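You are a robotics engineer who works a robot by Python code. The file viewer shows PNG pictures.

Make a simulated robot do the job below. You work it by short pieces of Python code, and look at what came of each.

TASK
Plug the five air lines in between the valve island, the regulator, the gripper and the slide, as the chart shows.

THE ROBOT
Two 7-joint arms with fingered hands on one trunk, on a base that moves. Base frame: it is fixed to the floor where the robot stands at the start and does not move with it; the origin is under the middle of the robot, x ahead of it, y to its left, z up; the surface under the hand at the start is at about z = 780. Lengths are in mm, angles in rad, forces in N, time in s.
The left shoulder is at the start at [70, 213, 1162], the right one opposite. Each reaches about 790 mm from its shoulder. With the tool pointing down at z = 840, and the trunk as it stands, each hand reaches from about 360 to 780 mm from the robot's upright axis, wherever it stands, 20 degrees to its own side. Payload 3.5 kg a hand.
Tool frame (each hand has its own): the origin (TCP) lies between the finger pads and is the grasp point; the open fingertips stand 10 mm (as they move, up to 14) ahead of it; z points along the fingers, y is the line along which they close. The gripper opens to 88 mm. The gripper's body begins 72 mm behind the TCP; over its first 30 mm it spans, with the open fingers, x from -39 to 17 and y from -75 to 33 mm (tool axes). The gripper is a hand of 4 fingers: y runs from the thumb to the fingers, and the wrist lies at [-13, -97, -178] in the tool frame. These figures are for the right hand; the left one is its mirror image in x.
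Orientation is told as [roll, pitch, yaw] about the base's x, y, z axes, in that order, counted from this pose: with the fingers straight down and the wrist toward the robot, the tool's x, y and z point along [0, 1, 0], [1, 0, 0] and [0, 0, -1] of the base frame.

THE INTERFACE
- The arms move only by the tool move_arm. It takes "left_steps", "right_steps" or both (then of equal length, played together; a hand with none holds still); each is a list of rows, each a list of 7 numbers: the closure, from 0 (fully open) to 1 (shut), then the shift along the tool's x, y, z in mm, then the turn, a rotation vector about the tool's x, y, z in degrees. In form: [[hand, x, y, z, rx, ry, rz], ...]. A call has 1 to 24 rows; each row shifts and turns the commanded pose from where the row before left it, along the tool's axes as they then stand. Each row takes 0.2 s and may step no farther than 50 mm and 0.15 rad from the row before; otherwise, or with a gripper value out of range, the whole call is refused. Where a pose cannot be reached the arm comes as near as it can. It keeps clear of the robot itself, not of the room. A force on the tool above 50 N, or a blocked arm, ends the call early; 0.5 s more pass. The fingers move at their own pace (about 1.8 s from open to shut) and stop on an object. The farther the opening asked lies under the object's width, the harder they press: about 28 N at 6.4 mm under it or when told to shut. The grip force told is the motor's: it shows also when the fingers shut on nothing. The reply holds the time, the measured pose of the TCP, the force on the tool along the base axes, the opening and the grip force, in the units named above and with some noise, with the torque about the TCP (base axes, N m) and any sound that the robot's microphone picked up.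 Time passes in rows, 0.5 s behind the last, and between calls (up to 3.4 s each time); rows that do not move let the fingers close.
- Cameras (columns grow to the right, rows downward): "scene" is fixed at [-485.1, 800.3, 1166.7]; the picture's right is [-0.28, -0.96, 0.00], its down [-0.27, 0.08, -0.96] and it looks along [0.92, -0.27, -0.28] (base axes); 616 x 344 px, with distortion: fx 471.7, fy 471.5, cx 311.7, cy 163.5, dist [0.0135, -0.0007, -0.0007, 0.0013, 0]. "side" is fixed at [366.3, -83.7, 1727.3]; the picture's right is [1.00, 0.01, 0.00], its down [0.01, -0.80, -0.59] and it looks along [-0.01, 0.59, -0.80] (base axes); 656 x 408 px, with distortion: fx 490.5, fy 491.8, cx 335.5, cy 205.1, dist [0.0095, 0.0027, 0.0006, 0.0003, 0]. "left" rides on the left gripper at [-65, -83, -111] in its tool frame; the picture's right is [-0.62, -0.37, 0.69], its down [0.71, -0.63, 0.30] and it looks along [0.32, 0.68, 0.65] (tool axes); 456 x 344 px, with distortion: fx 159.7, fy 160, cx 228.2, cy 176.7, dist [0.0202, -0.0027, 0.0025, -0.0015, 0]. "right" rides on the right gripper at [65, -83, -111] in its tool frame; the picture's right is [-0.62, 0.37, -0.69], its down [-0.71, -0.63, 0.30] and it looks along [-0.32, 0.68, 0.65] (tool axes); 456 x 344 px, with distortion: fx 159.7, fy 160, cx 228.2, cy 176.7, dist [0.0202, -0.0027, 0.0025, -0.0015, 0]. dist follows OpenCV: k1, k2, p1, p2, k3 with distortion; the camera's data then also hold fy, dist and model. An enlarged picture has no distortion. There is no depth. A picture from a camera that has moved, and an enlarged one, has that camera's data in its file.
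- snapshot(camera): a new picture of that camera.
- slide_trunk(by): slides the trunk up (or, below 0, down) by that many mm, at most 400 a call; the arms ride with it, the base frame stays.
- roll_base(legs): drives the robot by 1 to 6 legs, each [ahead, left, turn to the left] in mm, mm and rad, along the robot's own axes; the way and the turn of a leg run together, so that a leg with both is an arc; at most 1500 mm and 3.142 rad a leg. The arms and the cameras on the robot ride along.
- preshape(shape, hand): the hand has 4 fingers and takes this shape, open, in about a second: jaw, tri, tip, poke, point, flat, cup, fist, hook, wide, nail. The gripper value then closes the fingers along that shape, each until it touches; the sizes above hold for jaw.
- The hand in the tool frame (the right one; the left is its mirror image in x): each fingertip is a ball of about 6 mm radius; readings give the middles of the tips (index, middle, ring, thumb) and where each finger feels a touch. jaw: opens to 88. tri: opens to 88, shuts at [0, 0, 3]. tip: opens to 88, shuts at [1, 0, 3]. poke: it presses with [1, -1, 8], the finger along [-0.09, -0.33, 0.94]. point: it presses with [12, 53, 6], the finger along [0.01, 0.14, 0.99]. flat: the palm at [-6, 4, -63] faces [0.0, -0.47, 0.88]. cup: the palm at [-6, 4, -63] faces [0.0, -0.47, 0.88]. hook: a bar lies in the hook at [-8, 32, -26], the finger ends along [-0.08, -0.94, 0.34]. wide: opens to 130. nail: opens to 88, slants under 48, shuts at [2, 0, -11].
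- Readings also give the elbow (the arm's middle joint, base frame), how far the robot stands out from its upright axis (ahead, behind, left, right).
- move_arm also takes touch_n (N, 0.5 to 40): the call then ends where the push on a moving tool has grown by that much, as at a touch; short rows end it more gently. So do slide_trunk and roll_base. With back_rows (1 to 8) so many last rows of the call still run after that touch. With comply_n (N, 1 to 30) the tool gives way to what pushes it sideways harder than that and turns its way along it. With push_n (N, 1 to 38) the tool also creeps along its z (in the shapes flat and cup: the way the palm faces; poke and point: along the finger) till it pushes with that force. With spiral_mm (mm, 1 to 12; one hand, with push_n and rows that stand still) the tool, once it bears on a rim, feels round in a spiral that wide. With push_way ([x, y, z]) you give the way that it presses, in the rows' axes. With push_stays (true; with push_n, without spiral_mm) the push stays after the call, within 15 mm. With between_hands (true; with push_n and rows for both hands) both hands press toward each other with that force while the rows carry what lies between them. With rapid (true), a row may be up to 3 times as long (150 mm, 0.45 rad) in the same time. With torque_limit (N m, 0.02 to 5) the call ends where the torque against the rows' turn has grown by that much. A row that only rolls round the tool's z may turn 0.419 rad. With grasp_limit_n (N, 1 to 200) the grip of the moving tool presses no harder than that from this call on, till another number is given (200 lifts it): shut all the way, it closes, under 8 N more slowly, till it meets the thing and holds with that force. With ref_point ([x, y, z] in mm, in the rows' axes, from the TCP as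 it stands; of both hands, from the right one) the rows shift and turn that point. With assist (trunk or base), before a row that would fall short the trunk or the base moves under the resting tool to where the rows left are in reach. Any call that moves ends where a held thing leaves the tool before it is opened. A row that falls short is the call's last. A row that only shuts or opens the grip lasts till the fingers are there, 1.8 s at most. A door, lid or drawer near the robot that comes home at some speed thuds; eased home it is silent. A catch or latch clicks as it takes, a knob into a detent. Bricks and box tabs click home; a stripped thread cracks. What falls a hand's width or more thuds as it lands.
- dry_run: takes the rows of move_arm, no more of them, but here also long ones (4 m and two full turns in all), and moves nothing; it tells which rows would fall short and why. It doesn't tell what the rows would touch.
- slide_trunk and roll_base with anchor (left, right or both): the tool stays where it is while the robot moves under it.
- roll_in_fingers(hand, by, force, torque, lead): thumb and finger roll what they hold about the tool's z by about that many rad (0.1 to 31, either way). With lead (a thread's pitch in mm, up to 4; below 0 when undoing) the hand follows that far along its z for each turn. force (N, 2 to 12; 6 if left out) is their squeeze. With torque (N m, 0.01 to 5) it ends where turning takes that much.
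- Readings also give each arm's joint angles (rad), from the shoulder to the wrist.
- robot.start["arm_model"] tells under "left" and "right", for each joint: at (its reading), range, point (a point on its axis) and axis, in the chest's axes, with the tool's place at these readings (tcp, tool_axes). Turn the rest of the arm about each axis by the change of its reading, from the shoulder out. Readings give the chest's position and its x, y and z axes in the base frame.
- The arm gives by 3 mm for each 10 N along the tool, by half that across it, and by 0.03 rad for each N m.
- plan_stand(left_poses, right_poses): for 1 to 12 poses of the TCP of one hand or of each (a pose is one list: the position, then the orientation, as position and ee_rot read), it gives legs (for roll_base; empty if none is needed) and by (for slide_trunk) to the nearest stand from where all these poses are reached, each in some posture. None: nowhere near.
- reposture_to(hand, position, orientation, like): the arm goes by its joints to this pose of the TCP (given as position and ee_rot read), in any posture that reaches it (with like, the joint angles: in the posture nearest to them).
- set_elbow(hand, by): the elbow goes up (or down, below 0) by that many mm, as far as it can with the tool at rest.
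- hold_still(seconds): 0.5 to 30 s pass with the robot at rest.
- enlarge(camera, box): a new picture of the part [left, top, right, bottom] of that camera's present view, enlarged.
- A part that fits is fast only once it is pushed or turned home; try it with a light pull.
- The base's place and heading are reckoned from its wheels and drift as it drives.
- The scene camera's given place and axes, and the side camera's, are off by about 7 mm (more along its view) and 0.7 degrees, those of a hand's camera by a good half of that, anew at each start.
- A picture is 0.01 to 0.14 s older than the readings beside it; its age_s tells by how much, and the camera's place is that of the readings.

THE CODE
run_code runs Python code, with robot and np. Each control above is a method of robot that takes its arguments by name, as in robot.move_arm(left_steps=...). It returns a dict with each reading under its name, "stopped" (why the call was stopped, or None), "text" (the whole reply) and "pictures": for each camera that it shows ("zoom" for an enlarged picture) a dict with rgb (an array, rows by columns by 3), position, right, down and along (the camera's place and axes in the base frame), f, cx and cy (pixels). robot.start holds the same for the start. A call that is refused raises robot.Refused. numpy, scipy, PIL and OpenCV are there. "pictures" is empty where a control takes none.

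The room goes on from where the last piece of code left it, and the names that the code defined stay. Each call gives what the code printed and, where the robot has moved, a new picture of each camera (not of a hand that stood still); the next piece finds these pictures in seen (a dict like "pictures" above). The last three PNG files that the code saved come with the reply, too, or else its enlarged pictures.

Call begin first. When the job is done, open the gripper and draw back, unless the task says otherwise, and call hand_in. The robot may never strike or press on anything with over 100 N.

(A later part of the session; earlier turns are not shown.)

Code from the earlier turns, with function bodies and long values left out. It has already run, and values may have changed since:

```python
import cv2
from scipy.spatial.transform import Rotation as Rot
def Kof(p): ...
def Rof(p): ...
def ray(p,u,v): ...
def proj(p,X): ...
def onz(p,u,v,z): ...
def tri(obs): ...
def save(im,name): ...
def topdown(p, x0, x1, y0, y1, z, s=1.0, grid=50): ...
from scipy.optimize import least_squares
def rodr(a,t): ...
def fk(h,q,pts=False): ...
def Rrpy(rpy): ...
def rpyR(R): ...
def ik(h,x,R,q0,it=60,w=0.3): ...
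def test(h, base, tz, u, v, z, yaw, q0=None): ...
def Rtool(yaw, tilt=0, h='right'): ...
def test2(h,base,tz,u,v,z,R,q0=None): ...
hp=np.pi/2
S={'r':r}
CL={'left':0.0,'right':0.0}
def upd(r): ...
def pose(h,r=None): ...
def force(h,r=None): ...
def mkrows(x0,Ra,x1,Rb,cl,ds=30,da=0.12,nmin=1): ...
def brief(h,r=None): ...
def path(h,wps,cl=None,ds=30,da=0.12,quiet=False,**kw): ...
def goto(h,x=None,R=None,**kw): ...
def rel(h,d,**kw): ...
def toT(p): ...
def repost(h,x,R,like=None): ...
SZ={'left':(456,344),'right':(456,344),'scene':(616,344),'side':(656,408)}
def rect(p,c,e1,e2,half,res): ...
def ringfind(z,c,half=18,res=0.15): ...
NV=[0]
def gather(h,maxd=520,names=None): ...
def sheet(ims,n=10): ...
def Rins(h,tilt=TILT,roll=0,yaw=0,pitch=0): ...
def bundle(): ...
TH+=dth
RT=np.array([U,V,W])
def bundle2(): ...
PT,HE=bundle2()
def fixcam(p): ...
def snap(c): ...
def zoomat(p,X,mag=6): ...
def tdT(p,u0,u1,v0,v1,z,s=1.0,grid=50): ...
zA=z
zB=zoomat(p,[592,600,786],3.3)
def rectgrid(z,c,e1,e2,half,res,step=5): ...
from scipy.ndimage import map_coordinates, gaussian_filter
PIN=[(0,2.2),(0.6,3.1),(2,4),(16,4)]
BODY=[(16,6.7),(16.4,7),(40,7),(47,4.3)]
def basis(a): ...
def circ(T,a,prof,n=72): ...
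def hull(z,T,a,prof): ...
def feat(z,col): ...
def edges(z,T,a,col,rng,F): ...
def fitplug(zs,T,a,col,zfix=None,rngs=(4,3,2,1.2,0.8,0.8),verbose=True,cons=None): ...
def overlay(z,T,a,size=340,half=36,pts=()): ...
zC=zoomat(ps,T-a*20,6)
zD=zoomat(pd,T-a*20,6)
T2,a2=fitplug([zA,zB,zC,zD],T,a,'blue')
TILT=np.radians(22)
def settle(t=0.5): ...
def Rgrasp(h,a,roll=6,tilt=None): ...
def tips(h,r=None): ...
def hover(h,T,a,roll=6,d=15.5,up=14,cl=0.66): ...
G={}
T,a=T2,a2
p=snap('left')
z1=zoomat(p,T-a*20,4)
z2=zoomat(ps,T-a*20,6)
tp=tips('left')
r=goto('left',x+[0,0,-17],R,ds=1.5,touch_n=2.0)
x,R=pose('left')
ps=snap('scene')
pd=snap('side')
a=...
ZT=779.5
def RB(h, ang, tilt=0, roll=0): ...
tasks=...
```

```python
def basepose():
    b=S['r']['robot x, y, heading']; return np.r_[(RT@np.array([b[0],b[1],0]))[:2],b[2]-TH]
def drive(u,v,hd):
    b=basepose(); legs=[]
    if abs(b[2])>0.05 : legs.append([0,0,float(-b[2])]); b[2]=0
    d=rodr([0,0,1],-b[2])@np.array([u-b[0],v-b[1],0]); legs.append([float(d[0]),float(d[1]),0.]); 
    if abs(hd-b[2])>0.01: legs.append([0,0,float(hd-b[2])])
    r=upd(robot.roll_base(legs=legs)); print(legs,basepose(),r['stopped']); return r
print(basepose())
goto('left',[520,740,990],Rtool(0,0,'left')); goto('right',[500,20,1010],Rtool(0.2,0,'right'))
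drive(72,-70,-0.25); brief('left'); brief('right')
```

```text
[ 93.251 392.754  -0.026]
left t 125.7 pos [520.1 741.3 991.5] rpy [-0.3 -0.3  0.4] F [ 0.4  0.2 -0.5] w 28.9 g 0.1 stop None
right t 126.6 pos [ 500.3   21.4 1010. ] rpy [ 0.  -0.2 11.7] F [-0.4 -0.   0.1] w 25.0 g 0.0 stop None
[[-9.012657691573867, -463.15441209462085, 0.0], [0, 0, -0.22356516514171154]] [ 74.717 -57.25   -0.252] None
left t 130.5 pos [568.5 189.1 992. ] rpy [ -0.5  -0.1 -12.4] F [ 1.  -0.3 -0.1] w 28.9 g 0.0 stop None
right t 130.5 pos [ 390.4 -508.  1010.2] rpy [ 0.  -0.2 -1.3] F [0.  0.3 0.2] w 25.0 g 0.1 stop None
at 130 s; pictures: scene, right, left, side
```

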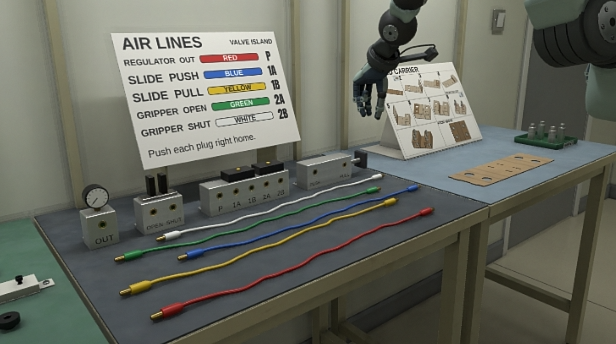

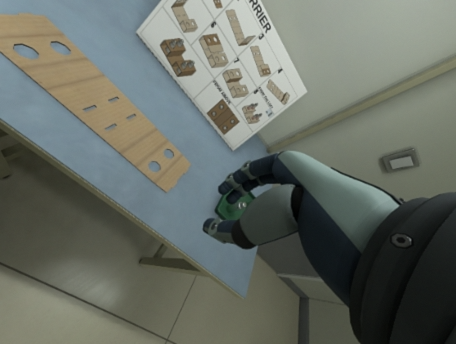

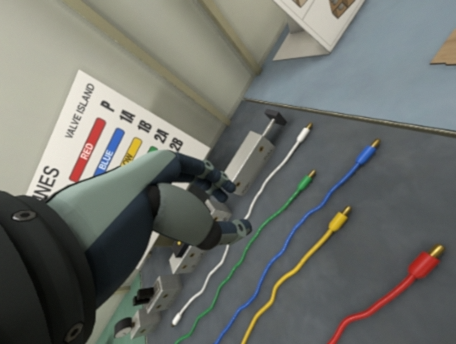

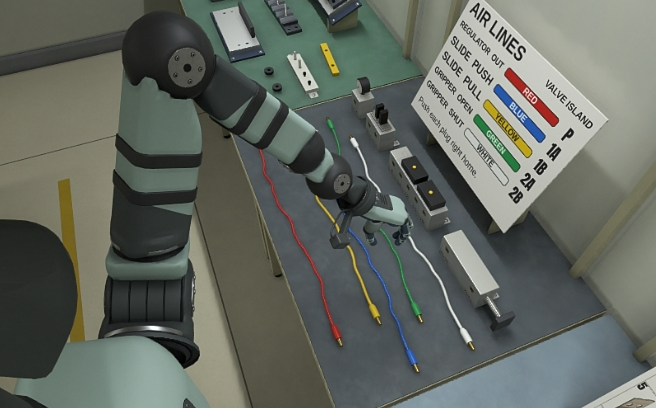

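```python
RT0=RT.copy(); OFF=np.zeros(3)
def pose(h,r=None):
    r=r or S['r']; return RT@np.array(r[h+'_position'])+OFF, RT@Rrpy(r[h+'_ee_rot'])
def toT(p,c):
    q=dict(p); M,o=(RT0,0) if c in('scene','side') else (RT,OFF)
    for k in('right','down','along'): q[k]=M@np.array(p[k])
    q['position']=M@np.array(p['position'])+o; q['cam']=c; return q
def snap(c): return fixcam(toT(robot.snapshot(camera=c)['pictures'][c],c))
def zoomat(p,X,mag=6):
    c=p['cam']; w,hh=SZ[c]; u,v=proj(p,X)[0]; bw,bh=w/mag,hh/mag
    l=float(np.clip(u-bw/2,0,w-bw)); t=float(np.clip(v-bh/2,0,hh-bh))
    return fixcam(toT(robot.enlarge(camera=c,box=[int(round(l)),int(round(t)),int(round(l+bw)),int(round(t+bh))])['pictures']['zoom'],c))
def repost(h,x,R,like=None):
    kw={} if like is None else {'like':[float(a) for a in like]}
    r=upd(robot.reposture_to(hand=h,position=list(map(float,RT.T@(np.array(x,float)-OFF))),orientation=list(map(float,rpyR(RT.T@R))),**kw)); brief(h); return r
def basepose():
    b=S['r']['robot x, y, heading']; return np.r_[(RT@np.array([b[0],b[1],0])+OFF)[:2],b[2]-TH]
DONE={}
REG=[]
def sight(h,half=18,mag=5,maxd=380):
    settle(); p=snap(h); NV[0]+=1; out=[]
    for k in PT:
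        if k in DONE: continue
        d=PT[k]-p['position']; uv=proj(p,PT[k])[0]; dn=np.linalg.norm(d)
        if d@p['along']<=0 or dn>maxd or d[0]/dn<0.35 or not(12<uv[0]<444 and 12<uv[1]<332): continue
        z=zoomat(p,PT[k],mag); X,sc,vis=ringfind(z,PT[k],half)
        if sc>0.86:
            d=X-z['position']; REG.append(dict(k=k,view=NV[0],pos=z['position'],d=d/np.linalg.norm(d))); out.append((k,round(sc,2),(X-PT[k])[1:].round(1).tolist()))
    print(h,out); return p
def register(apply=True):
    global RT,OFF,TH
    c0=np.array([700,300,0.]); views=sorted({o['view'] for o in REG})
    def res(x,full=False):
        M=rodr([0,0,1],x[0]/1000); out=[]; vn=x[4:].reshape(-1,6)
        for o in REG:
            w=vn[views.index(o['view'])]; d=PT[o['k']]-(M@(o['pos']-c0)+c0+x[1:4]+w[:3]); n=np.linalg.norm(d)
            out+=list((d/n-Rot.from_rotvec(w[3:]/1000).as_matrix()@M@o['d'])/np.hypot(0.0004,0.1/n))
        return np.r_[out,(vn/np.array([.3,.3,.3,2,2,2])).ravel(),x[3]/0.5]
    s=least_squares(res,np.zeros(4+6*len(views)),loss='soft_l1'); x=s.x; sd=np.sqrt(np.diag(np.linalg.inv(s.jac.T@s.jac)))
    print('reg mrad,du,dv,dz',x[:4].round(2),'sd',sd[:4].round(2),'cost',round(s.cost,1),len(REG))
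    if apply:
        M=rodr([0,0,1],x[0]/1000); RT=M@RT; OFF=M@(OFF-c0)+c0+x[1:4]; TH-=x[0]/1000
        for o in REG: o['pos']=M@(o['pos']-c0)+c0+x[1:4]; o['d']=M@o['d']
goto('left',[620,330,890],Rrpy([0,-0.3,-0.2]))
p=sight('left',half=30,mag=3.5)
im=p['rgb'].copy()
for k in PT: cv2.circle(im,tuple(proj(p,PT[k])[0].astype(int).tolist()),2,(255,0,255),-1)
save(cv2.resize(im,None,fx=2,fy=2),'a.png')
```

```text
left t 132.9 pos [619.3 330.9 891.3] rpy [  0.5 -17.2 -11.4] F [ 0.2 -0.6 -0.1] w 28.9 g 0.2 stop None
left [('1B', 1.0, [-6.3, -2.4]), ('2A', 1.0, [-8.1, -14.4]), ('2B', 1.0, [5.9, -18.6]), ('PUSH', 0.96, [14.7, 0.9]), ('PULL', 1.0, [-6.5, 4.8])]
at 133 s; pictures: scene, left, side, a.png
```

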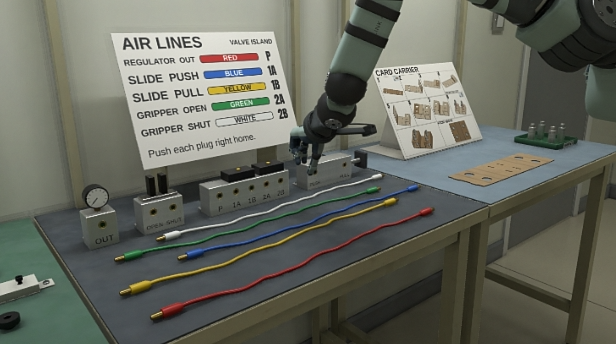

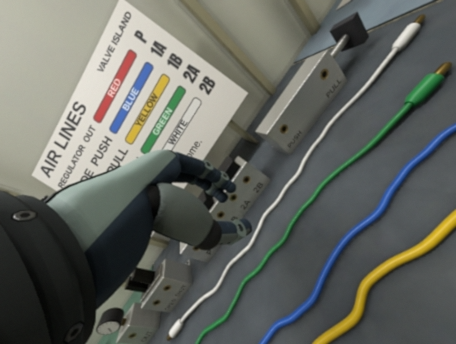

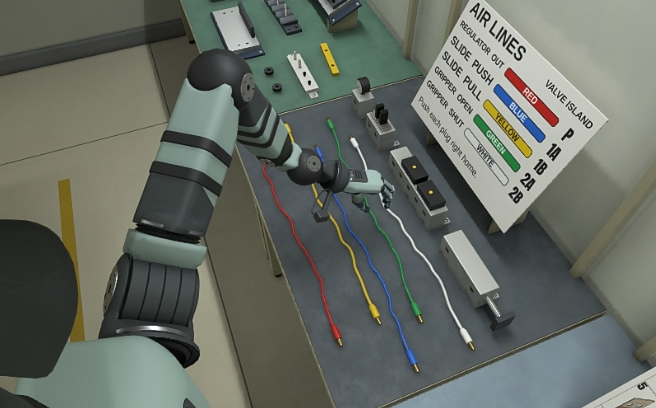

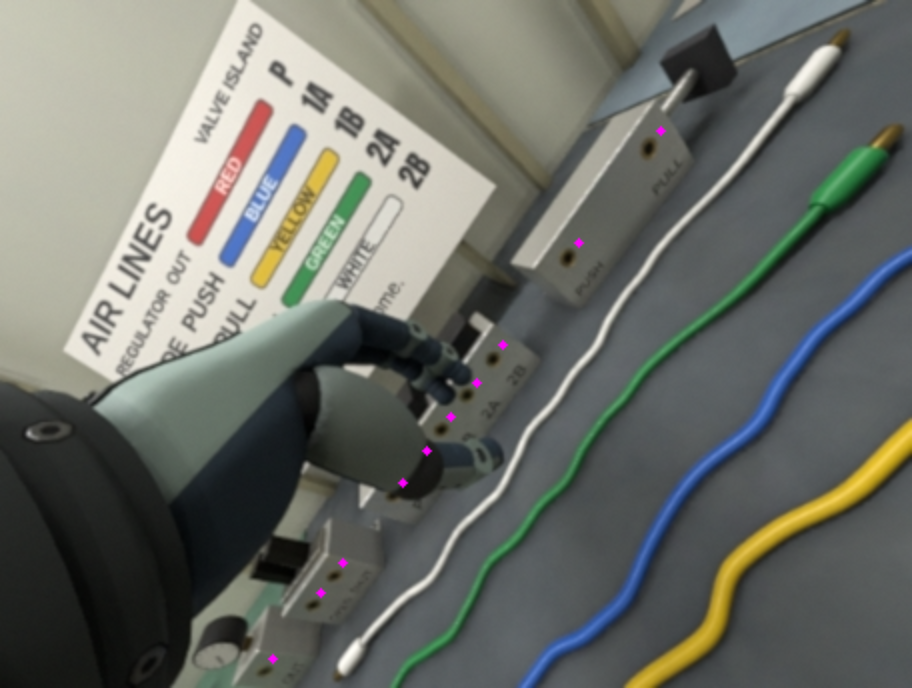

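```python
def ringfind(z,c,half=18,res=0.15):
    im=rect(z,c,[0,-1,0],[0,0,-1],half,res).astype(np.float32)
    g=((im[...,0]+im[...,1])/2-im[...,2])/(im.mean(2)+25)
    g=np.clip(g-0.12,0,0.3)/0.3; g=g+np.random.default_rng(0).normal(0,0.03,g.shape)
    n=int(10.5/res); a=np.arange(-n,n+1)*res; rr=np.hypot(*np.meshgrid(a,a))
    T=np.clip((7.5-rr)/0.4+.5,0,1)*np.clip((rr-4.5)/0.4+.5,0,1)
    m=cv2.matchTemplate(g.astype(np.float32),T.astype(np.float32),cv2.TM_CCOEFF_NORMED)
    j,i=np.unravel_index(m.argmax(),m.shape); sc=m[j,i]
    di=dj=0
    if 0<i<m.shape[1]-1 and 0<j<m.shape[0]-1:
        di=0.5*(m[j,i-1]-m[j,i+1])/(m[j,i-1]-2*sc+m[j,i+1]); dj=0.5*(m[j-1,i]-m[j+1,i])/(m[j-1,i]-2*sc+m[j+1,i])
    else: sc=0
    X=np.array(c,float)+np.array([0,-1,0])*((i+di+n)*res-half)+np.array([0,0,-1])*((j+dj+n)*res-half)
    vis=im.astype(np.uint8).copy(); cv2.circle(vis,(int((i+di+n)*8),int((j+dj+n)*8)),int(7.5/res*8),(255,0,0),1,cv2.LINE_AA,3)
    return X,float(sc),cv2.resize(vis,(100,100),interpolation=cv2.INTER_AREA)
REG=[]; OFF=OFF+[0,-14.7,0]
sight('left',half=20); register()
for x,R in [([630,420,880],Rrpy([0,-0.3,0.1])),([640,230,870],Rrpy([0,-0.3,-0.1])),([630,300,880],Rrpy([0,-0.2,0.5]))]:
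    goto('left',x,R); sight('left')
register()
save(np.zeros((8,8,3),np.uint8),'a.png')
```

```text
left [('1B', 0.97, [0.4, 0.3]), ('2A', 0.97, [0.3, 0.4]), ('2B', 0.97, [0.2, 0.5]), ('PUSH', 0.97, [0.0, 0.7]), ('PULL', 0.98, [0.1, 0.9])]
reg mrad,du,dv,dz [-2.71  0.71 -0.06 -0.36] sd [2.86 0.52 0.6  0.5 ] cost 0.6 5
left t 135.3 pos [630.8 420.9 878.5] rpy [ -0.1 -17.4   5.8] F [ 0.5 -0.2 -0.2] w 28.9 g 0.1 stop None
left [('1A', 0.97, [0.4, -1.1]), ('1B', 0.97, [0.4, -1.0]), ('2A', 0.97, [0.4, -1.0]), ('2B', 0.98, [0.3, -0.9]), ('PUSH', 0.97, [0.2, -0.7])]
left t 137.7 pos [637.5 229.  869.3] rpy [  0.1 -16.9  -5.6] F [-0.1 -0.1  0.8] w 28.9 g 0.1 stop None
left [('1A', 0.95, [-1.5, 1.2]), ('PUSH', 0.98, [-0.3, 1.3]), ('PULL', 0.97, [0.3, 1.2])]
left t 140.4 pos [630.  300.5 880.2] rpy [ -0.2 -11.6  28.5] F [-0.4  0.4  0. ] w 28.9 g 0.1 stop None
left [('1B', 0.96, [-2.0, -0.4]), ('2A', 0.96, [-1.9, -0.4]), ('2B', 0.97, [-1.6, -0.3]), ('PUSH', 0.98, [-1.3, -0.1])]
reg mrad,du,dv,dz [-0.21 -0.28  0.03  0.05] sd [1.62 0.3  0.3  0.31] cost 6.7 17
at 141 s; pictures: scene, left, side, a.png
```

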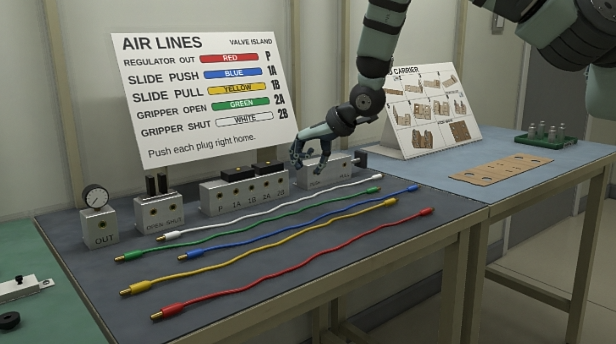

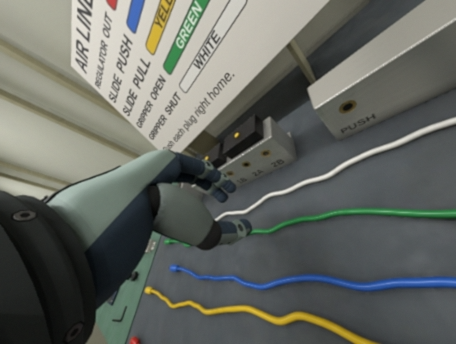

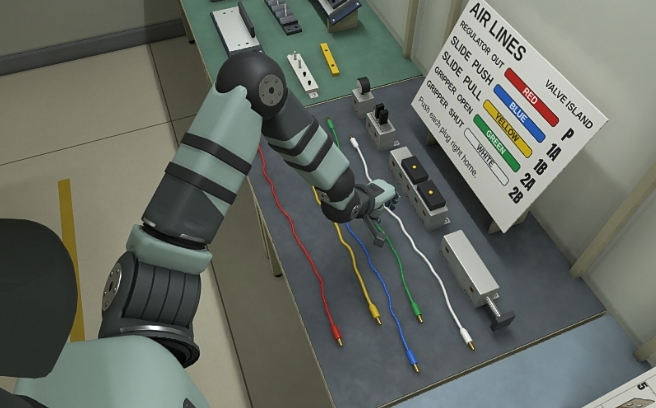

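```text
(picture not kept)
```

```python
CAMT={}
for h in('left','right'):
    r0=robot.start; p=r0['pictures'][h]; Rt=Rrpy(r0[h+'_ee_rot']); CAMT[h]=(Rt.T@(p['position']-np.array(r0[h+'_position'])),Rt.T@Rof(p).T); print(CAMT[h])
AV={}
def avg(h,n=4,show=False):
    xs=[];Rs=[];ft=[];F=[]
    for i in range(n):
        r=settle(); x,R=pose(h); xs.append(x); Rs.append(R); ft.append(r[h+'_fingertips']); F.append(force(h))
    Rm=Rot.from_matrix(np.array(Rs)).mean().as_matrix()
    if show: print(np.array(xs).round(1), np.array([Rot.from_matrix(R@Rm.T).as_rotvec()*1000 for R in Rs]).round(1))
    AV[h]=(np.mean(xs,0),Rm,np.mean(ft,0),np.mean(F,0)); return AV[h][:2]
def handzoom(h,X,mag=5,p=None):
    # enlarged picture with the camera's place taken from the averaged tool pose
    p=p or snap(h); c=h; w,hh=SZ[c]; u,v=proj(p,X)[0]; bw,bh=w/mag,hh/mag
    l=float(np.clip(u-bw/2,0,w-bw)); t=float(np.clip(v-bh/2,0,hh-bh))
    z=toT(robot.enlarge(camera=c,box=[int(round(l)),int(round(t)),int(round(l+bw)),int(round(t+bh))])['pictures']['zoom'],c)
    x,R=pose(h); xa,Ra=AV[h][:2]; M=Ra@R.T
    z['position']=xa+M@(z['position']-x)
    for k in('right','down','along'): z[k]=M@z[k]
    return fixcam(z)
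goto('left',[660,90,870],RB('left',-hp)); avg('left',6,True)
T=np.array([692,-9,786.5]); a=np.array([0,-1,0.])
z1=handzoom('left',T-a*22,4); ps=snap('scene'); z2=zoomat(ps,[720,20,800]); pd=snap('side'); z3=zoomat(pd,[720,20,800])
fitplug([z1],T,a,'white',zfix=786.5); fitplug([z2,z3],T,a,'white')
T,a=fitplug([z1,z2,z3],T,a,'white',zfix=786.5)
save(np.hstack([overlay(z,T,a) for z in(z1,z2,z3)]),'a.png'); save(np.hstack([z2['rgb'][:344],z3['rgb'][:344]]),'b.png')
```

```text
(array([ -62.61 ,  -81.31 , -109.856]), array([[-0.62 ,  0.715,  0.324],
       [-0.369, -0.63 ,  0.684],
       [ 0.693,  0.304,  0.654]]))
(array([  65.575,  -83.625, -112.564]), array([[-0.621, -0.714, -0.322],
       [ 0.369, -0.629,  0.684],
       [-0.691,  0.306,  0.654]]))
left t 143.5 pos [661.3  88.6 870.8] rpy [ 0.1  0.2 -0.1] F [-0.8 -0.6  0.7] w 28.9 g 0.0 stop None
[[661.6  88.6 871. ]
 [661.5  88.6 871. ]
 [661.5  88.6 871. ]
 [661.5  88.6 871. ]
 [661.5  88.6 871. ]
 [661.5  88.6 871. ]] [[-0. -0.  0.]
 [-0. -0.  0.]
 [-0. -0.  0.]
 [-0. -0.  0.]
 [-0. -0.  0.]
 [-0. -0.  0.]]
tip [691.86  -7.13 786.39] yaw -90.3 pitch -0.1 n [131] med 0.1
tip [690.9   -7.38 785.64] yaw -90.0 pitch 0.0 n [70, 144] med 0.09
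tip [690.73  -7.31 785.94] yaw -90.3 pitch 0.6 n [11, 66, 145] med 0.12
at 147 s; pictures: scene, left, side, a.png, b.png
```

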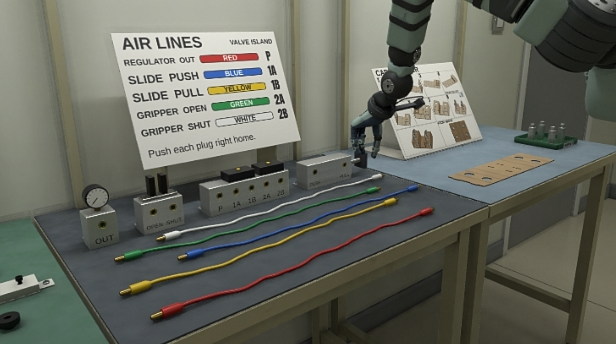

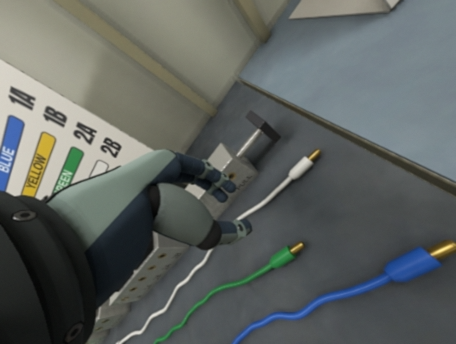

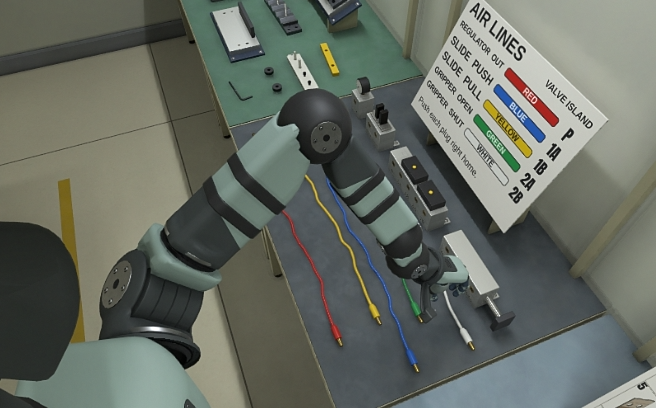

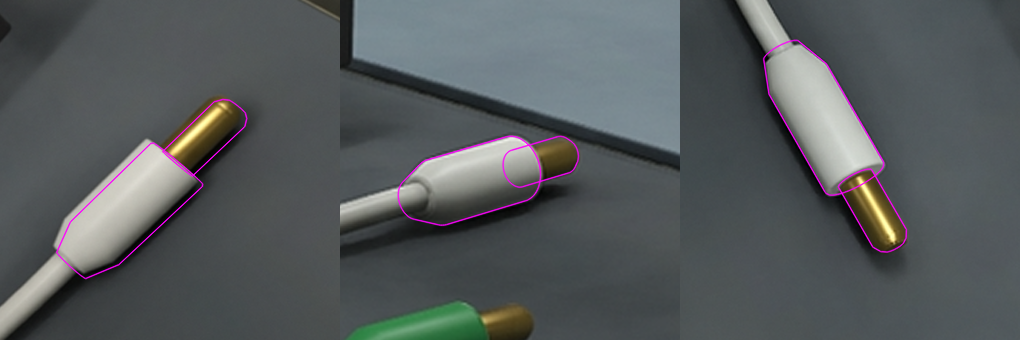

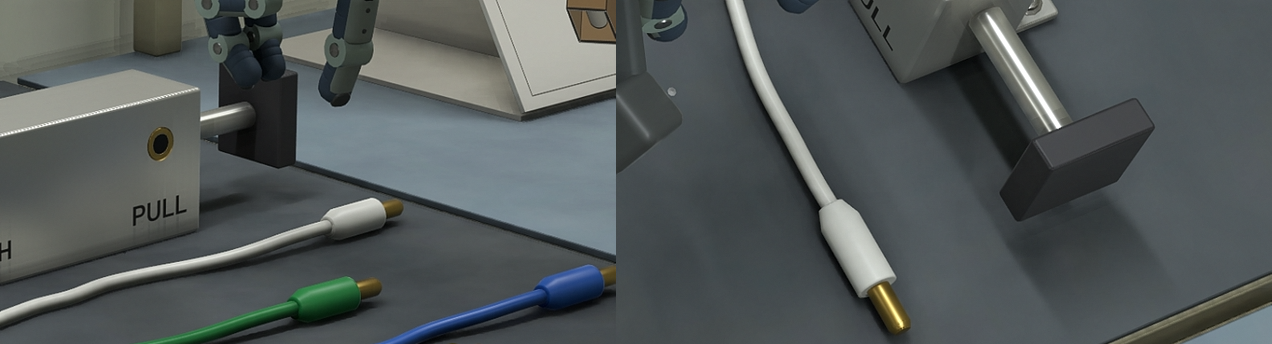

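```python
print(tri([(z2,283,76),(z3,415,141)]),tri([(z2,296,73),(z3,436,166)]),tri([(z2,296,165),(z3,402,221)]))
def dry(h,wps):
    x,R=pose(h); rows=[]
    for x1,R1 in wps:
        x1=np.array(x1,float); rows+=mkrows(x,R,x1,R1,0.8,ds=200,da=0.6); x,R=x1,R1
    print(robot.dry_run(**{h+'_steps':rows})['text'].split('\n')[0])
Rg=RB('left',-hp); Ri=RB('left',0)
dry('left',[([691,24,850],Rg),([691,24,791],Rg),([670,24,850],Rg),([660,300,840],Ri),([722,300,827],Ri)])
dry('left',[([660,195,850],Ri),([722,195,827],Ri),([660,340,840],Ri),([722,340,827],Ri)])
```

```text
(array([739.346,  18.266, 840.081]), [0.08, 0.08]) (array([740.976,   8.569, 839.568]), [0.27, 0.27]) (array([740.749,   7.678, 796.436]), [0.67, 0.67])
every row is in reach
every row is in reach
at 147 s; pictures: scene, side
```

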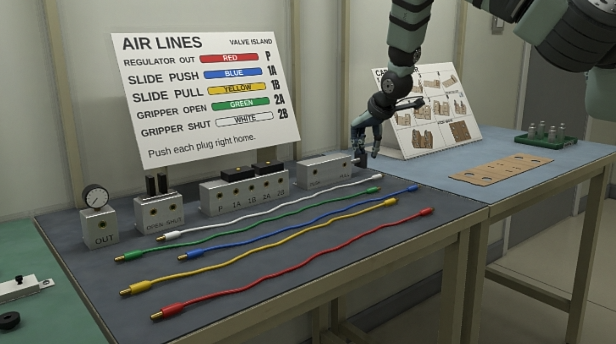

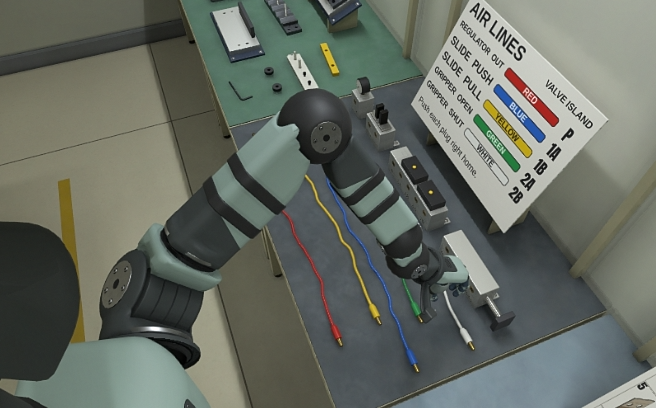

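```python
def touchinfo(h): 
    return [l for l in S['r']['text'].split('\n') if l.startswith(h+'_touch')]
def descend(h,T,a,d=15.0,cl=0.72,tilt=2,roll=0,side=0):
    ah=np.array([a[0],a[1],0]); ah/=np.linalg.norm(ah); R=RB(h,np.arctan2(ah[1],ah[0]),tilt,roll)
    c=T-ah*(16+d)+R[:,1]*side; c[2]=ZT+8.5; x=c-R@np.array([0,0,3.]); G[h]=(x,R)
    path(h,[(x+[0,0,80],R)],cl=cl,quiet=True); r=goto(h,x+[0,0,16],R,ds=12,quiet=True,touch_n=4)
    if r['stopped']: return
    settle(); goto(h,x+[0,0,14],R,quiet=True); settle()
    r=goto(h,x+[0,0,-4],R,ds=1.2,touch_n=2.0); print('aim',x.round(1)); print(tips(h).round(1))
T=np.array([691.4,-7.2,786.3]); a=np.array([0,-1,0.])
descend('left',T,a,side=-1)
def views(T,a,cams,mag={'left':4,'right':4,'scene':6,'side':6},off=20):
    return [zoomat(snap(c),T-a*off,mag[c]) for c in cams]
zz=views(T,a,['left','scene','side']); save(np.hstack([overlay(z,T,a,440,45,tips('left')) for z in zz]),'a.png')
```

```text
left t 157.0 pos [688.9  23.3 790.6] rpy [-2.3 -0.2  0. ] F [0.1 0.1 0.5] w 24.6 g 0.2 stop stopped in row 15 (left hand): the force on the tool changed by as much as was asked; the commanded pose now lies on the row's line, as far along as the tool got
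aim [690.4  23.9 791. ]
[[707.   16.6 787.5]
 [706.3  31.  787.6]
 [682.7  45.3 835.3]
 [670.6  23.3 788.7]]
at 157 s; pictures: scene, left, side, a.png
```

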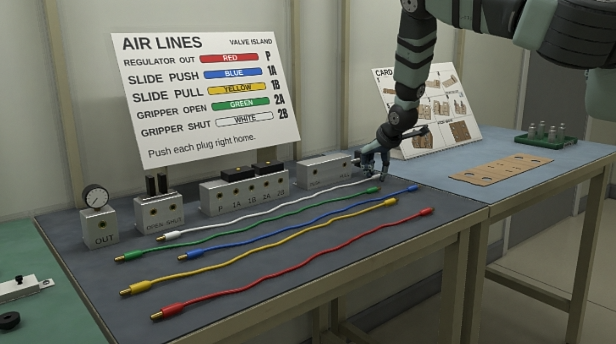

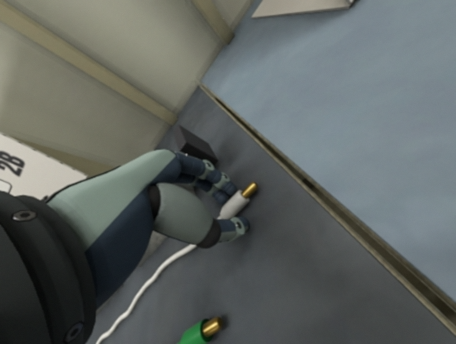

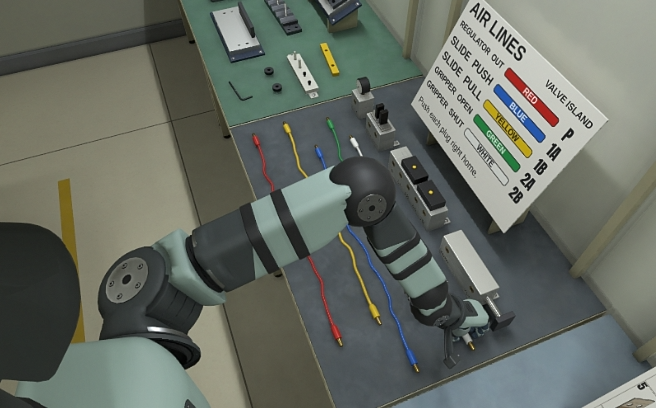

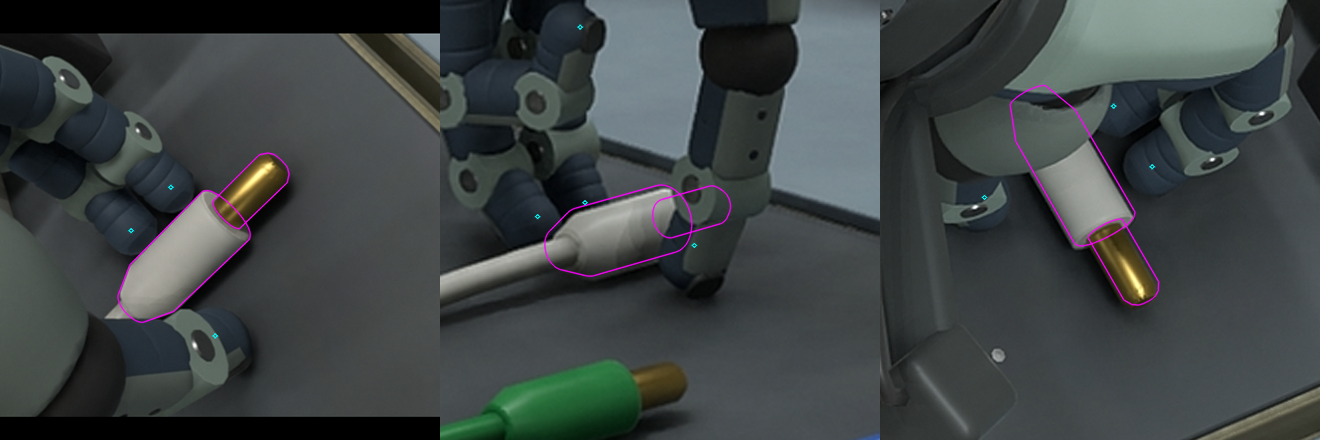

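```python
def grip(h,cl,d=(0,0,0),**kw):
    CL[h]=cl; x,R=pose(h); rows=[]
    if np.any(d): rows+=[[float(CL0)]+list(map(float,R.T@np.array(d,float)))+[0,0,0]]
    r=upd(robot.move_arm(**{h+'_steps':[[cl,0,0,0,0,0,0]]*3},**kw)); brief(h); print(r[h+'_fingertips'],touchinfo(h)); return r
rel('left',[1.5,0,0.3],quiet=True)
grip('left',1.0)
rel('left',[-6,0,25],ds=6); settle(); brief('left'); print(S['r']['left_fingertips'],touchinfo('left'))
INH={}
def inhand(h,col,cams=None,init=None,show=True,size=440):
    x,R=pose(h); s=1 if h=='right' else -1
    Tl,al=init or INH.get(h) or (np.array([s*31,0,4.5]),np.array([s*1.,0,0.03]))
    T=x+R@Tl; a=R@al; cams=cams or [h]; zz=views(T,a,cams); ft=np.array(S['r'][h+'_fingertips'])
    yc=((ft[0,1]+ft[1,1])/2+ft[3,1])/2
    def cons(TT,aa):
        t=R.T@(TT-x); al=R.T@aa; c=t-al*(t[0]/al[0]); return [(c[1]-yc)*0.15]*30
    T,a=fitplug(zz,T,a,col,cons=cons,rngs=(5,4,3,2,1.2,0.8,0.8)); INH[h]=(R.T@(T-x),R.T@a); print('in tool',INH[h][0].round(2),INH[h][1].round(3),'yc',round(yc,2))
    if show: save(np.hstack([overlay(z,T,a,size,40) for z in zz]),'a.png')
    return T,a
INH.pop('left',None); inhand('left','white',['left']); inhand('left','white',['left','scene','side'])
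```

```text
left t 159.2 pos [689.5  24.2 791.5] rpy [-2.1  0.1  0. ] F [-0.1  0.5  2.7] w 7.5 g 28.0 stop None
    ['left_touch: [[-5.3, 7.1, 4.4], [8.5, 7.0, 4.0], -, [0.1, -6.0, 3.3]]']
[[-5.2, 10.0, 2.9], [8.8, 8.5, 2.8], [20.7, -5.0, -50.8], [0.8, -8.8, 2.0]] ['left_touch: [[-5.3, 7.1, 4.4], [8.5, 7.0, 4.0], -, [0.1, -6.0, 3.3]]']
left t 160.7 pos [683.5  23.8 814.9] rpy [-1.9  0.3 -0. ] F [ 0.5  1.  -0.8] w 6.4 g 27.5 stop None
    ['left_touch: [[-5.8, 2.9, 1.7], [7.9, 9.1, 4.9], -, [5.1, -5.4, 2.6]]']
left t 161.5 pos [683.7  23.7 814.7] rpy [-1.9  0.3 -0. ] F [-0.1 -0.8 -0.5] w 5.1 g 27.5 stop None
    ['left_touch: [[-8.2, 3.9, 3.2], [7.6, 7.7, 5.3], -, [2.9, -5.2, 2.9]]']
[[-8.3, 7.0, 2.2], [6.8, 11.3, 3.8], [21.1, -5.0, -55.1], [3.1, -8.4, 0.6]] ['left_touch: [[-8.2, 3.9, 3.2], [7.6, 7.7, 5.3], -, [2.9, -5.2, 2.9]]']
tip [686.1   -2.41 796.23] yaw -85.5 pitch -25.0 n [77] med 0.08
in tool [-25.5    2.52  19.33] [-0.889  0.074  0.452] yc 0.38
tip [679.93  -5.23 805.94] yaw -98.7 pitch -4.6 n [76, 43, 84] med 0.17
in tool [-28.65  -3.7    9.75] [-0.982 -0.151  0.115] yc 0.38
at 162 s; pictures: scene, left, side, a.png
```

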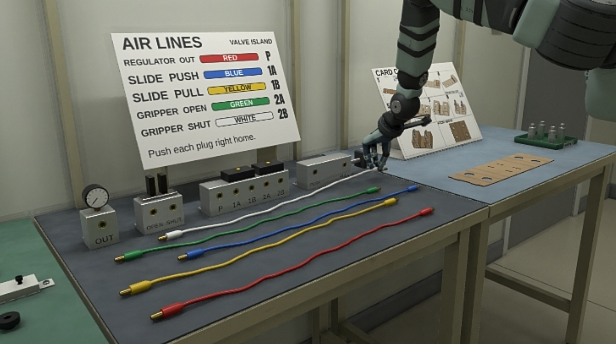

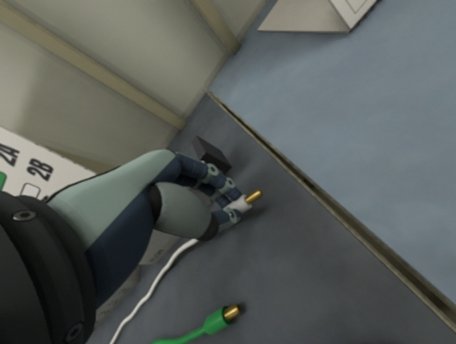

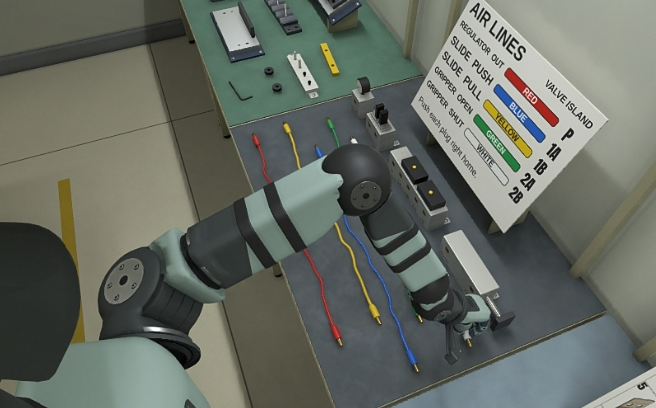

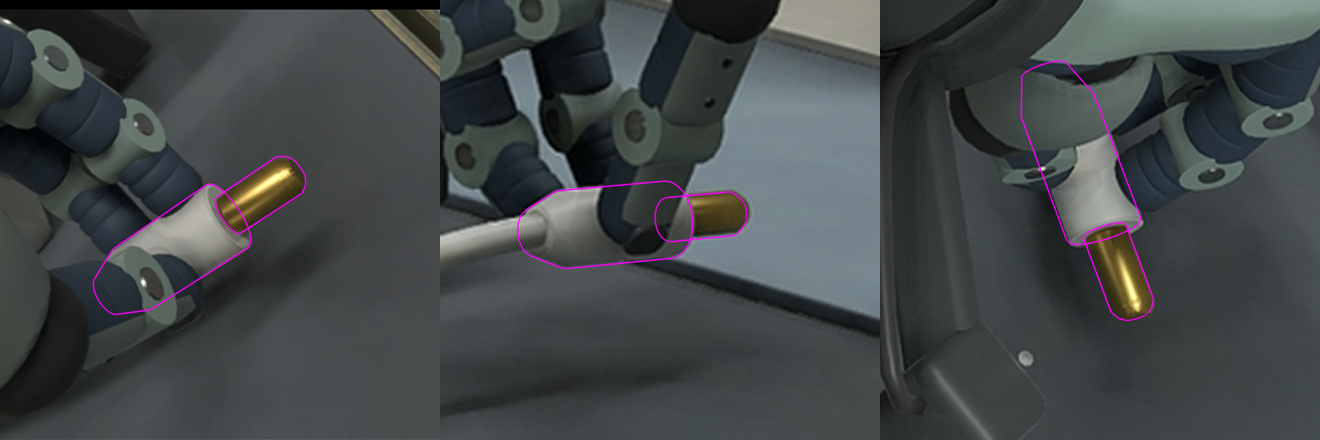

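```python
r=rel('left',[-4,0,-24],ds=3,touch_n=2.5); print(r['left_fingertips'],touchinfo('left'))
grip('left',0.70)
rel('left',[0,0,20],ds=8); settle()
T,a=np.array([676,-5,786.5]),np.array([-0.14,-1,0]); zz=views(T,a,['left','scene','side'])
T,a=fitplug(zz,T,a,'white',zfix=786.3,rngs=(6,5,4,3,2,1.2,0.8)); save(np.hstack([overlay(z,T,a,440,45,tips('left')) for z in zz]),'a.png')
```

```text
left t 164.0 pos [681.6  23.5 794.6] rpy [-1.9  0.3 -0. ] F [-0.9  0.5  0.2] w 5.7 g 28.3 stop stopped in row 9 (left hand): the force on the tool changed by as much as was asked; the commanded pose now lies on the row's line, as far along as the tool got
    ['left_touch: [[-10.0, 5.1, 3.7], [7.0, 6.2, 4.7], -, [-1.1, -6.1, 3.2]]']
[[-9.9, 8.9, 2.3], [7.0, 9.1, 3.4], [21.1, -5.0, -55.1], [-1.5, -9.1, 1.6]] ['left_touch: [[-10.0, 5.1, 3.7], [7.0, 6.2, 4.7], -, [-1.1, -6.1, 3.2]]']
left t 165.8 pos [681.7  23.4 794.2] rpy [-1.9  0.3 -0. ] F [ 0.2 -0.4 -0.2] w 25.1 g 0.0 stop None
[[-5.9, 18.7, 3.5], [6.3, 18.8, 3.8], [20.8, -6.6, -47.2], [-0.1, -19.2, 3.2]] []
left t 166.7 pos [681.1  25.  814. ] rpy [-1.9  0.3 -0. ] F [-0.3  0.3 -1. ] w 25.1 g 0.1 stop None
tip [679.77  -8.47 786.07] yaw -91.9 pitch 0.8 n [6, 66, 117] med 0.11
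at 167 s; pictures: scene, left, side, a.png
```

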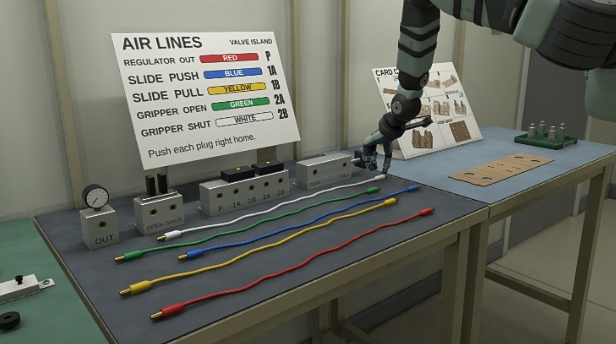

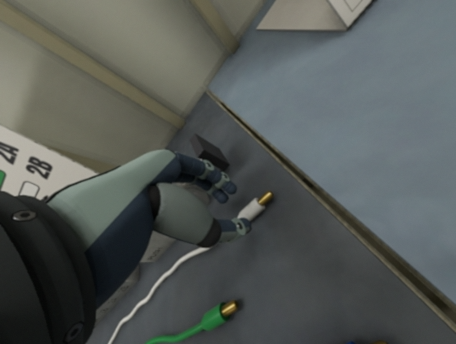

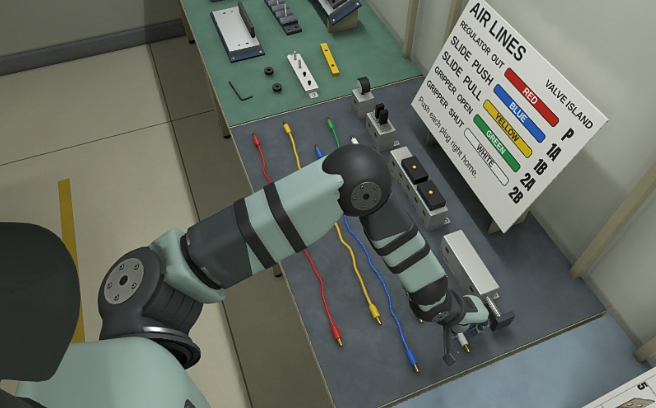

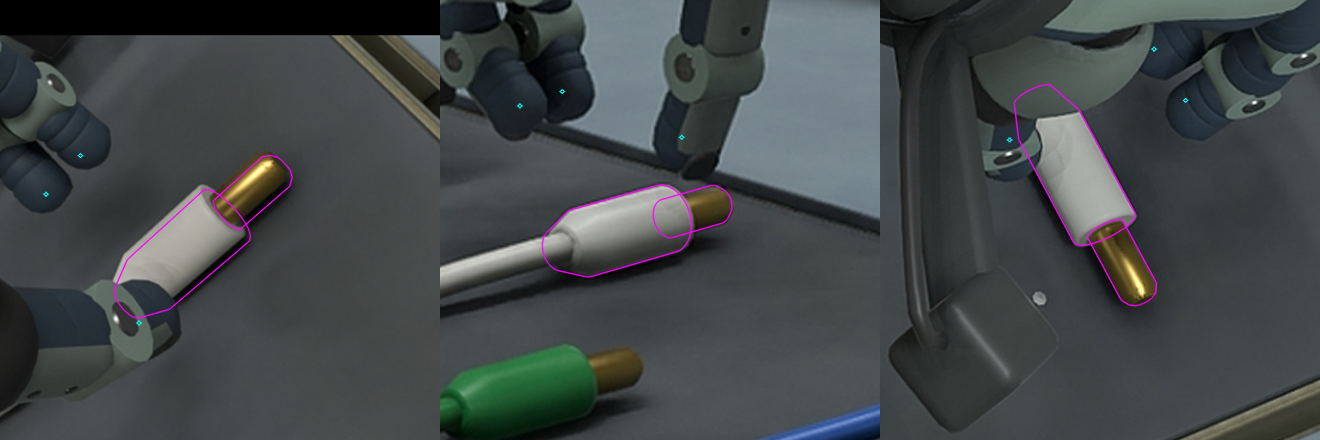

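```python
def descend(h,T,a,d=15.0,cl=0.70,tilt=2,roll=0,side=0,hi=80):
    ah=np.array([a[0],a[1],0]); ah/=np.linalg.norm(ah); R=RB(h,np.arctan2(ah[1],ah[0]),tilt,roll)
    c=T-ah*(16+d)+R[:,1]*side; c[2]=ZT+8.5; x=c-R@np.array([0,0,3.]); G[h]=(x,R)
    if hi: path(h,[(x+[0,0,hi],R)],cl=cl,quiet=True)
    r=goto(h,x+[0,0,16],R,ds=12,quiet=True,touch_n=4,cl=cl)
    if r['stopped']: return
    settle(); goto(h,x+[0,0,14],R,quiet=True); settle()
    r=goto(h,x+[0,0,-4],R,ds=1.2,touch_n=2.0); print('aim',x.round(1)); print(tips(h).round(1))
T=T+[0.7,0,0]
descend('left',T,a,d=14,hi=0)
grip('left',1.0,grasp_limit_n=10)
def watch(h,n=3):
    for i in range(n):
        r=settle(); print(r[h+'_grip_width'],r[h+'_grasp_force'],[r[h+'_fingertips'][i] for i in(0,1,3)],touchinfo(h),force(h).round(1))
watch('left',2)
rel('left',[0,0,10],ds=4); watch('left',4)
INH.pop('left',None); inhand('left','white',['left','scene','side'])
```

```text
left t 172.9 pos [682.7  21.9 790.3] rpy [-2.1  0.1 -1.9] F [ 0.1  0.2 -0.5] w 26.5 g 0.1 stop stopped in row 14 (left hand): the force on the tool changed by as much as was asked; the commanded pose now lies on the row's line, as far along as the tool got
aim [681.5  21.6 791. ]
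[[701.1  15.3 787. ]
 [701.6  27.4 786.2]
 [676.9  44.6 836.7]
 [663.4  22.3 787.1]]
left t 174.8 pos [682.8  22.2 790.3] rpy [-2.1  0.1 -1.9] F [-0.6  0.6  1.2] w 8.0 g 9.8 stop None
    ['left_touch: [[-5.9, 5.7, 4.1], [7.5, 5.7, 1.8], -, [-0.4, -7.5, 4.4]]']
[[-7.6, 8.9, 4.1], [7.1, 9.9, 2.8], [20.5, -5.8, -51.7], [0.0, -11.4, 1.6]] ['left_touch: [[-5.9, 5.7, 4.1], [7.5, 5.7, 1.8], -, [-0.4, -7.5, 4.4]]']
7.9 9.5 [[-7.3, 7.9, 4.1], [7.1, 9.9, 2.8], [0.0, -11.4, 1.6]] ['left_touch: [[-6.3, 6.7, 4.1], [7.0, 5.9, 1.6], -, [-0.5, -8.0, 3.6]]'] [0.6 0.4 1.4]
7.9 10.1 [[-7.1, 8.6, 3.9], [7.1, 9.9, 2.8], [0.0, -11.4, 1.6]] ['left_touch: [[-5.6, 6.7, 4.3], [6.5, 6.2, 1.9], -, [0.1, -8.8, 3.7]]'] [0.  1.8 1.1]
left t 176.7 pos [682.3  20.8 800.2] rpy [-2.1  0.  -1.9] F [-0.8  0.2 -1.3] w 7.9 g 10.0 stop None
    ['left_touch: [[-7.0, 4.7, 3.0], [6.7, 5.8, 2.7], -, [0.6, -8.3, 3.3]]']
7.9 9.7 [[-7.1, 8.6, 3.9], [7.1, 9.9, 2.8], [0.0, -11.4, 1.6]] ['left_touch: [[-6.8, 4.2, 2.9], [6.6, 7.1, 1.9], -, [0.5, -8.2, 4.5]]'] [ 0.2 -0.1 -0.4]
7.9 9.2 [[-7.1, 8.6, 3.9], [7.1, 9.9, 2.8], [0.0, -11.4, 1.6]] ['left_touch: [[-6.6, 5.0, 2.9], [7.5, 5.5, 2.0], -, [-0.4, -8.1, 3.7]]'] [ 0.3  0.3 -0.9]
7.9 10.4 [[-7.1, 8.6, 3.9], [7.1, 9.9, 2.8], [0.0, -11.4, 1.6]] ['left_touch: [[-7.0, 5.4, 3.4], [6.9, 6.7, 1.6], -, [0.2, -7.5, 3.9]]'] [0.4 0.  0.5]
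7.9 9.6 [[-7.1, 8.6, 3.9], [7.1, 9.9, 2.8], [0.0, -11.4, 1.6]] ['left_touch: [[-7.4, 5.1, 2.4], [6.5, 6.2, 2.7], -, [0.1, -7.3, 4.2]]'] [-0.2  0.5 -0.8]
tip [677.74  -8.63 795.59] yaw -95.2 pitch 0.6 n [96, 47, 92] med 0.14
in tool [-29.29  -3.4    5.28] [-0.998 -0.057  0.027] yc -1.08
at 179 s; pictures: scene, left, side, a.png
```

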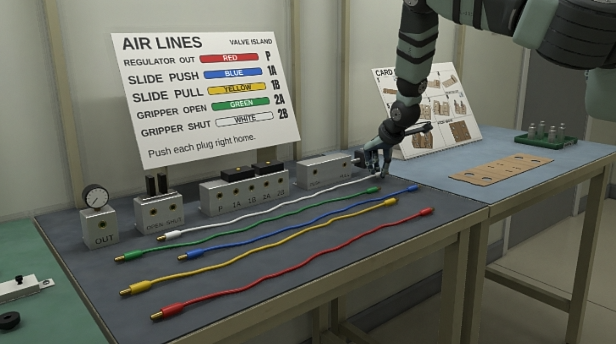

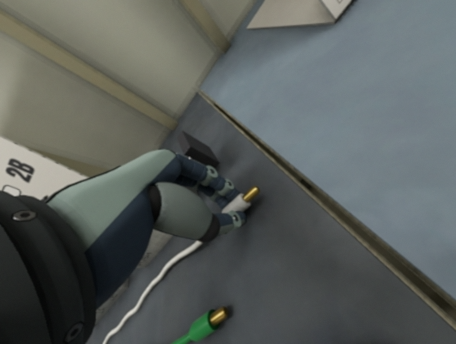

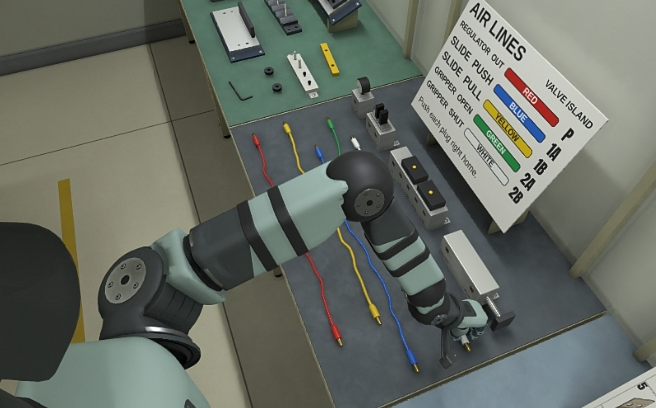

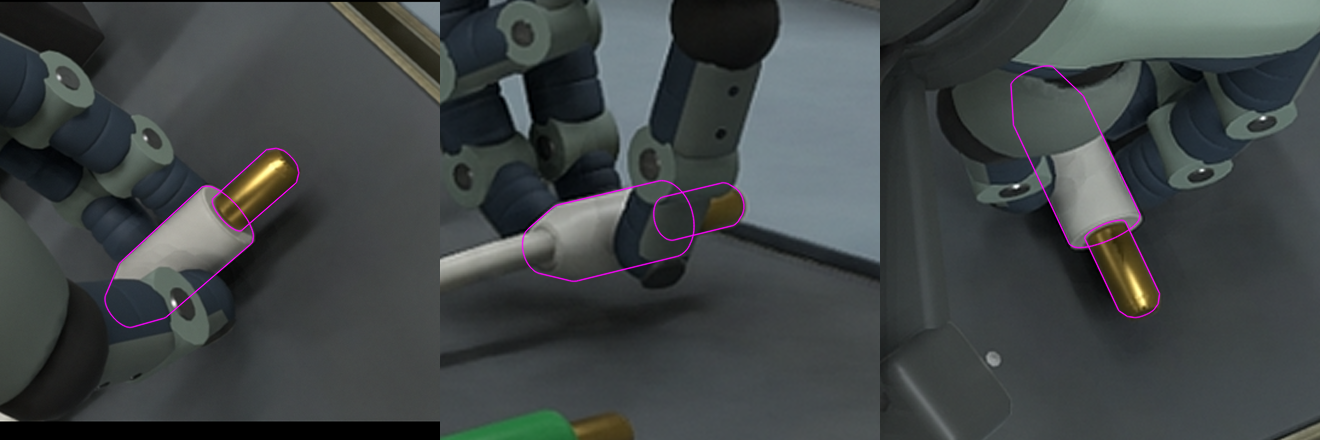

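```python
x,R=pose('left')
path('left',[(x+[-10,10,50],R),([610,130,900],RB('left',-hp/2))],ds=15,da=0.06)
watch('left',1)
path('left',[([590,260,890],RB('left',0))],ds=15,da=0.06)
watch('left',1); inhand('left','white',['left','scene','side'])
```

```text
left t 182.8 pos [610.7 131.2 901.3] rpy [-0.1 -0.5 44.7] F [-0.1  1.1  0. ] w 7.9 g 10.0 stop None
    ['left_touch: [[-6.7, 5.2, 3.2], [7.7, 5.4, 3.1], -, [0.0, -8.2, 3.8]]']
7.9 9.9 [[-7.1, 8.6, 3.9], [7.1, 9.9, 2.8], [0.0, -12.9, 2.8]] ['left_touch: [[-6.8, 5.2, 3.0], [7.5, 6.2, 3.1], -, [-0.1, -8.6, 4.1]]'] [ 0.4 -0.4 -0.2]
left t 186.5 pos [587.6 260.2 888.4] rpy [ 0.2 -0.1 90.2] F [ 0.1  0.5 -0.9] w 8.4 g 9.7 stop None
    ['left_touch: [[-6.7, 3.6, 2.1], [8.2, 6.4, 1.8], -, [0.3, -7.8, 3.8]]']
8.4 10.0 [[-6.8, 8.1, 3.0], [7.6, 9.4, 3.7], [-0.3, -11.3, 2.2]] ['left_touch: [[-7.2, 4.0, 2.0], [8.1, 6.4, 2.0], -, [0.4, -8.2, 2.3]]'] [-0.1  0.2 -0.4]
tip [618.   255.98 887.62] yaw -6.0 pitch 3.5 n [71, 25, 0] med 0.12
in tool [-30.43  -3.87   0.88] [-0.992 -0.105 -0.064] yc -1.28
at 187 s; pictures: scene, left, side, a.png
```

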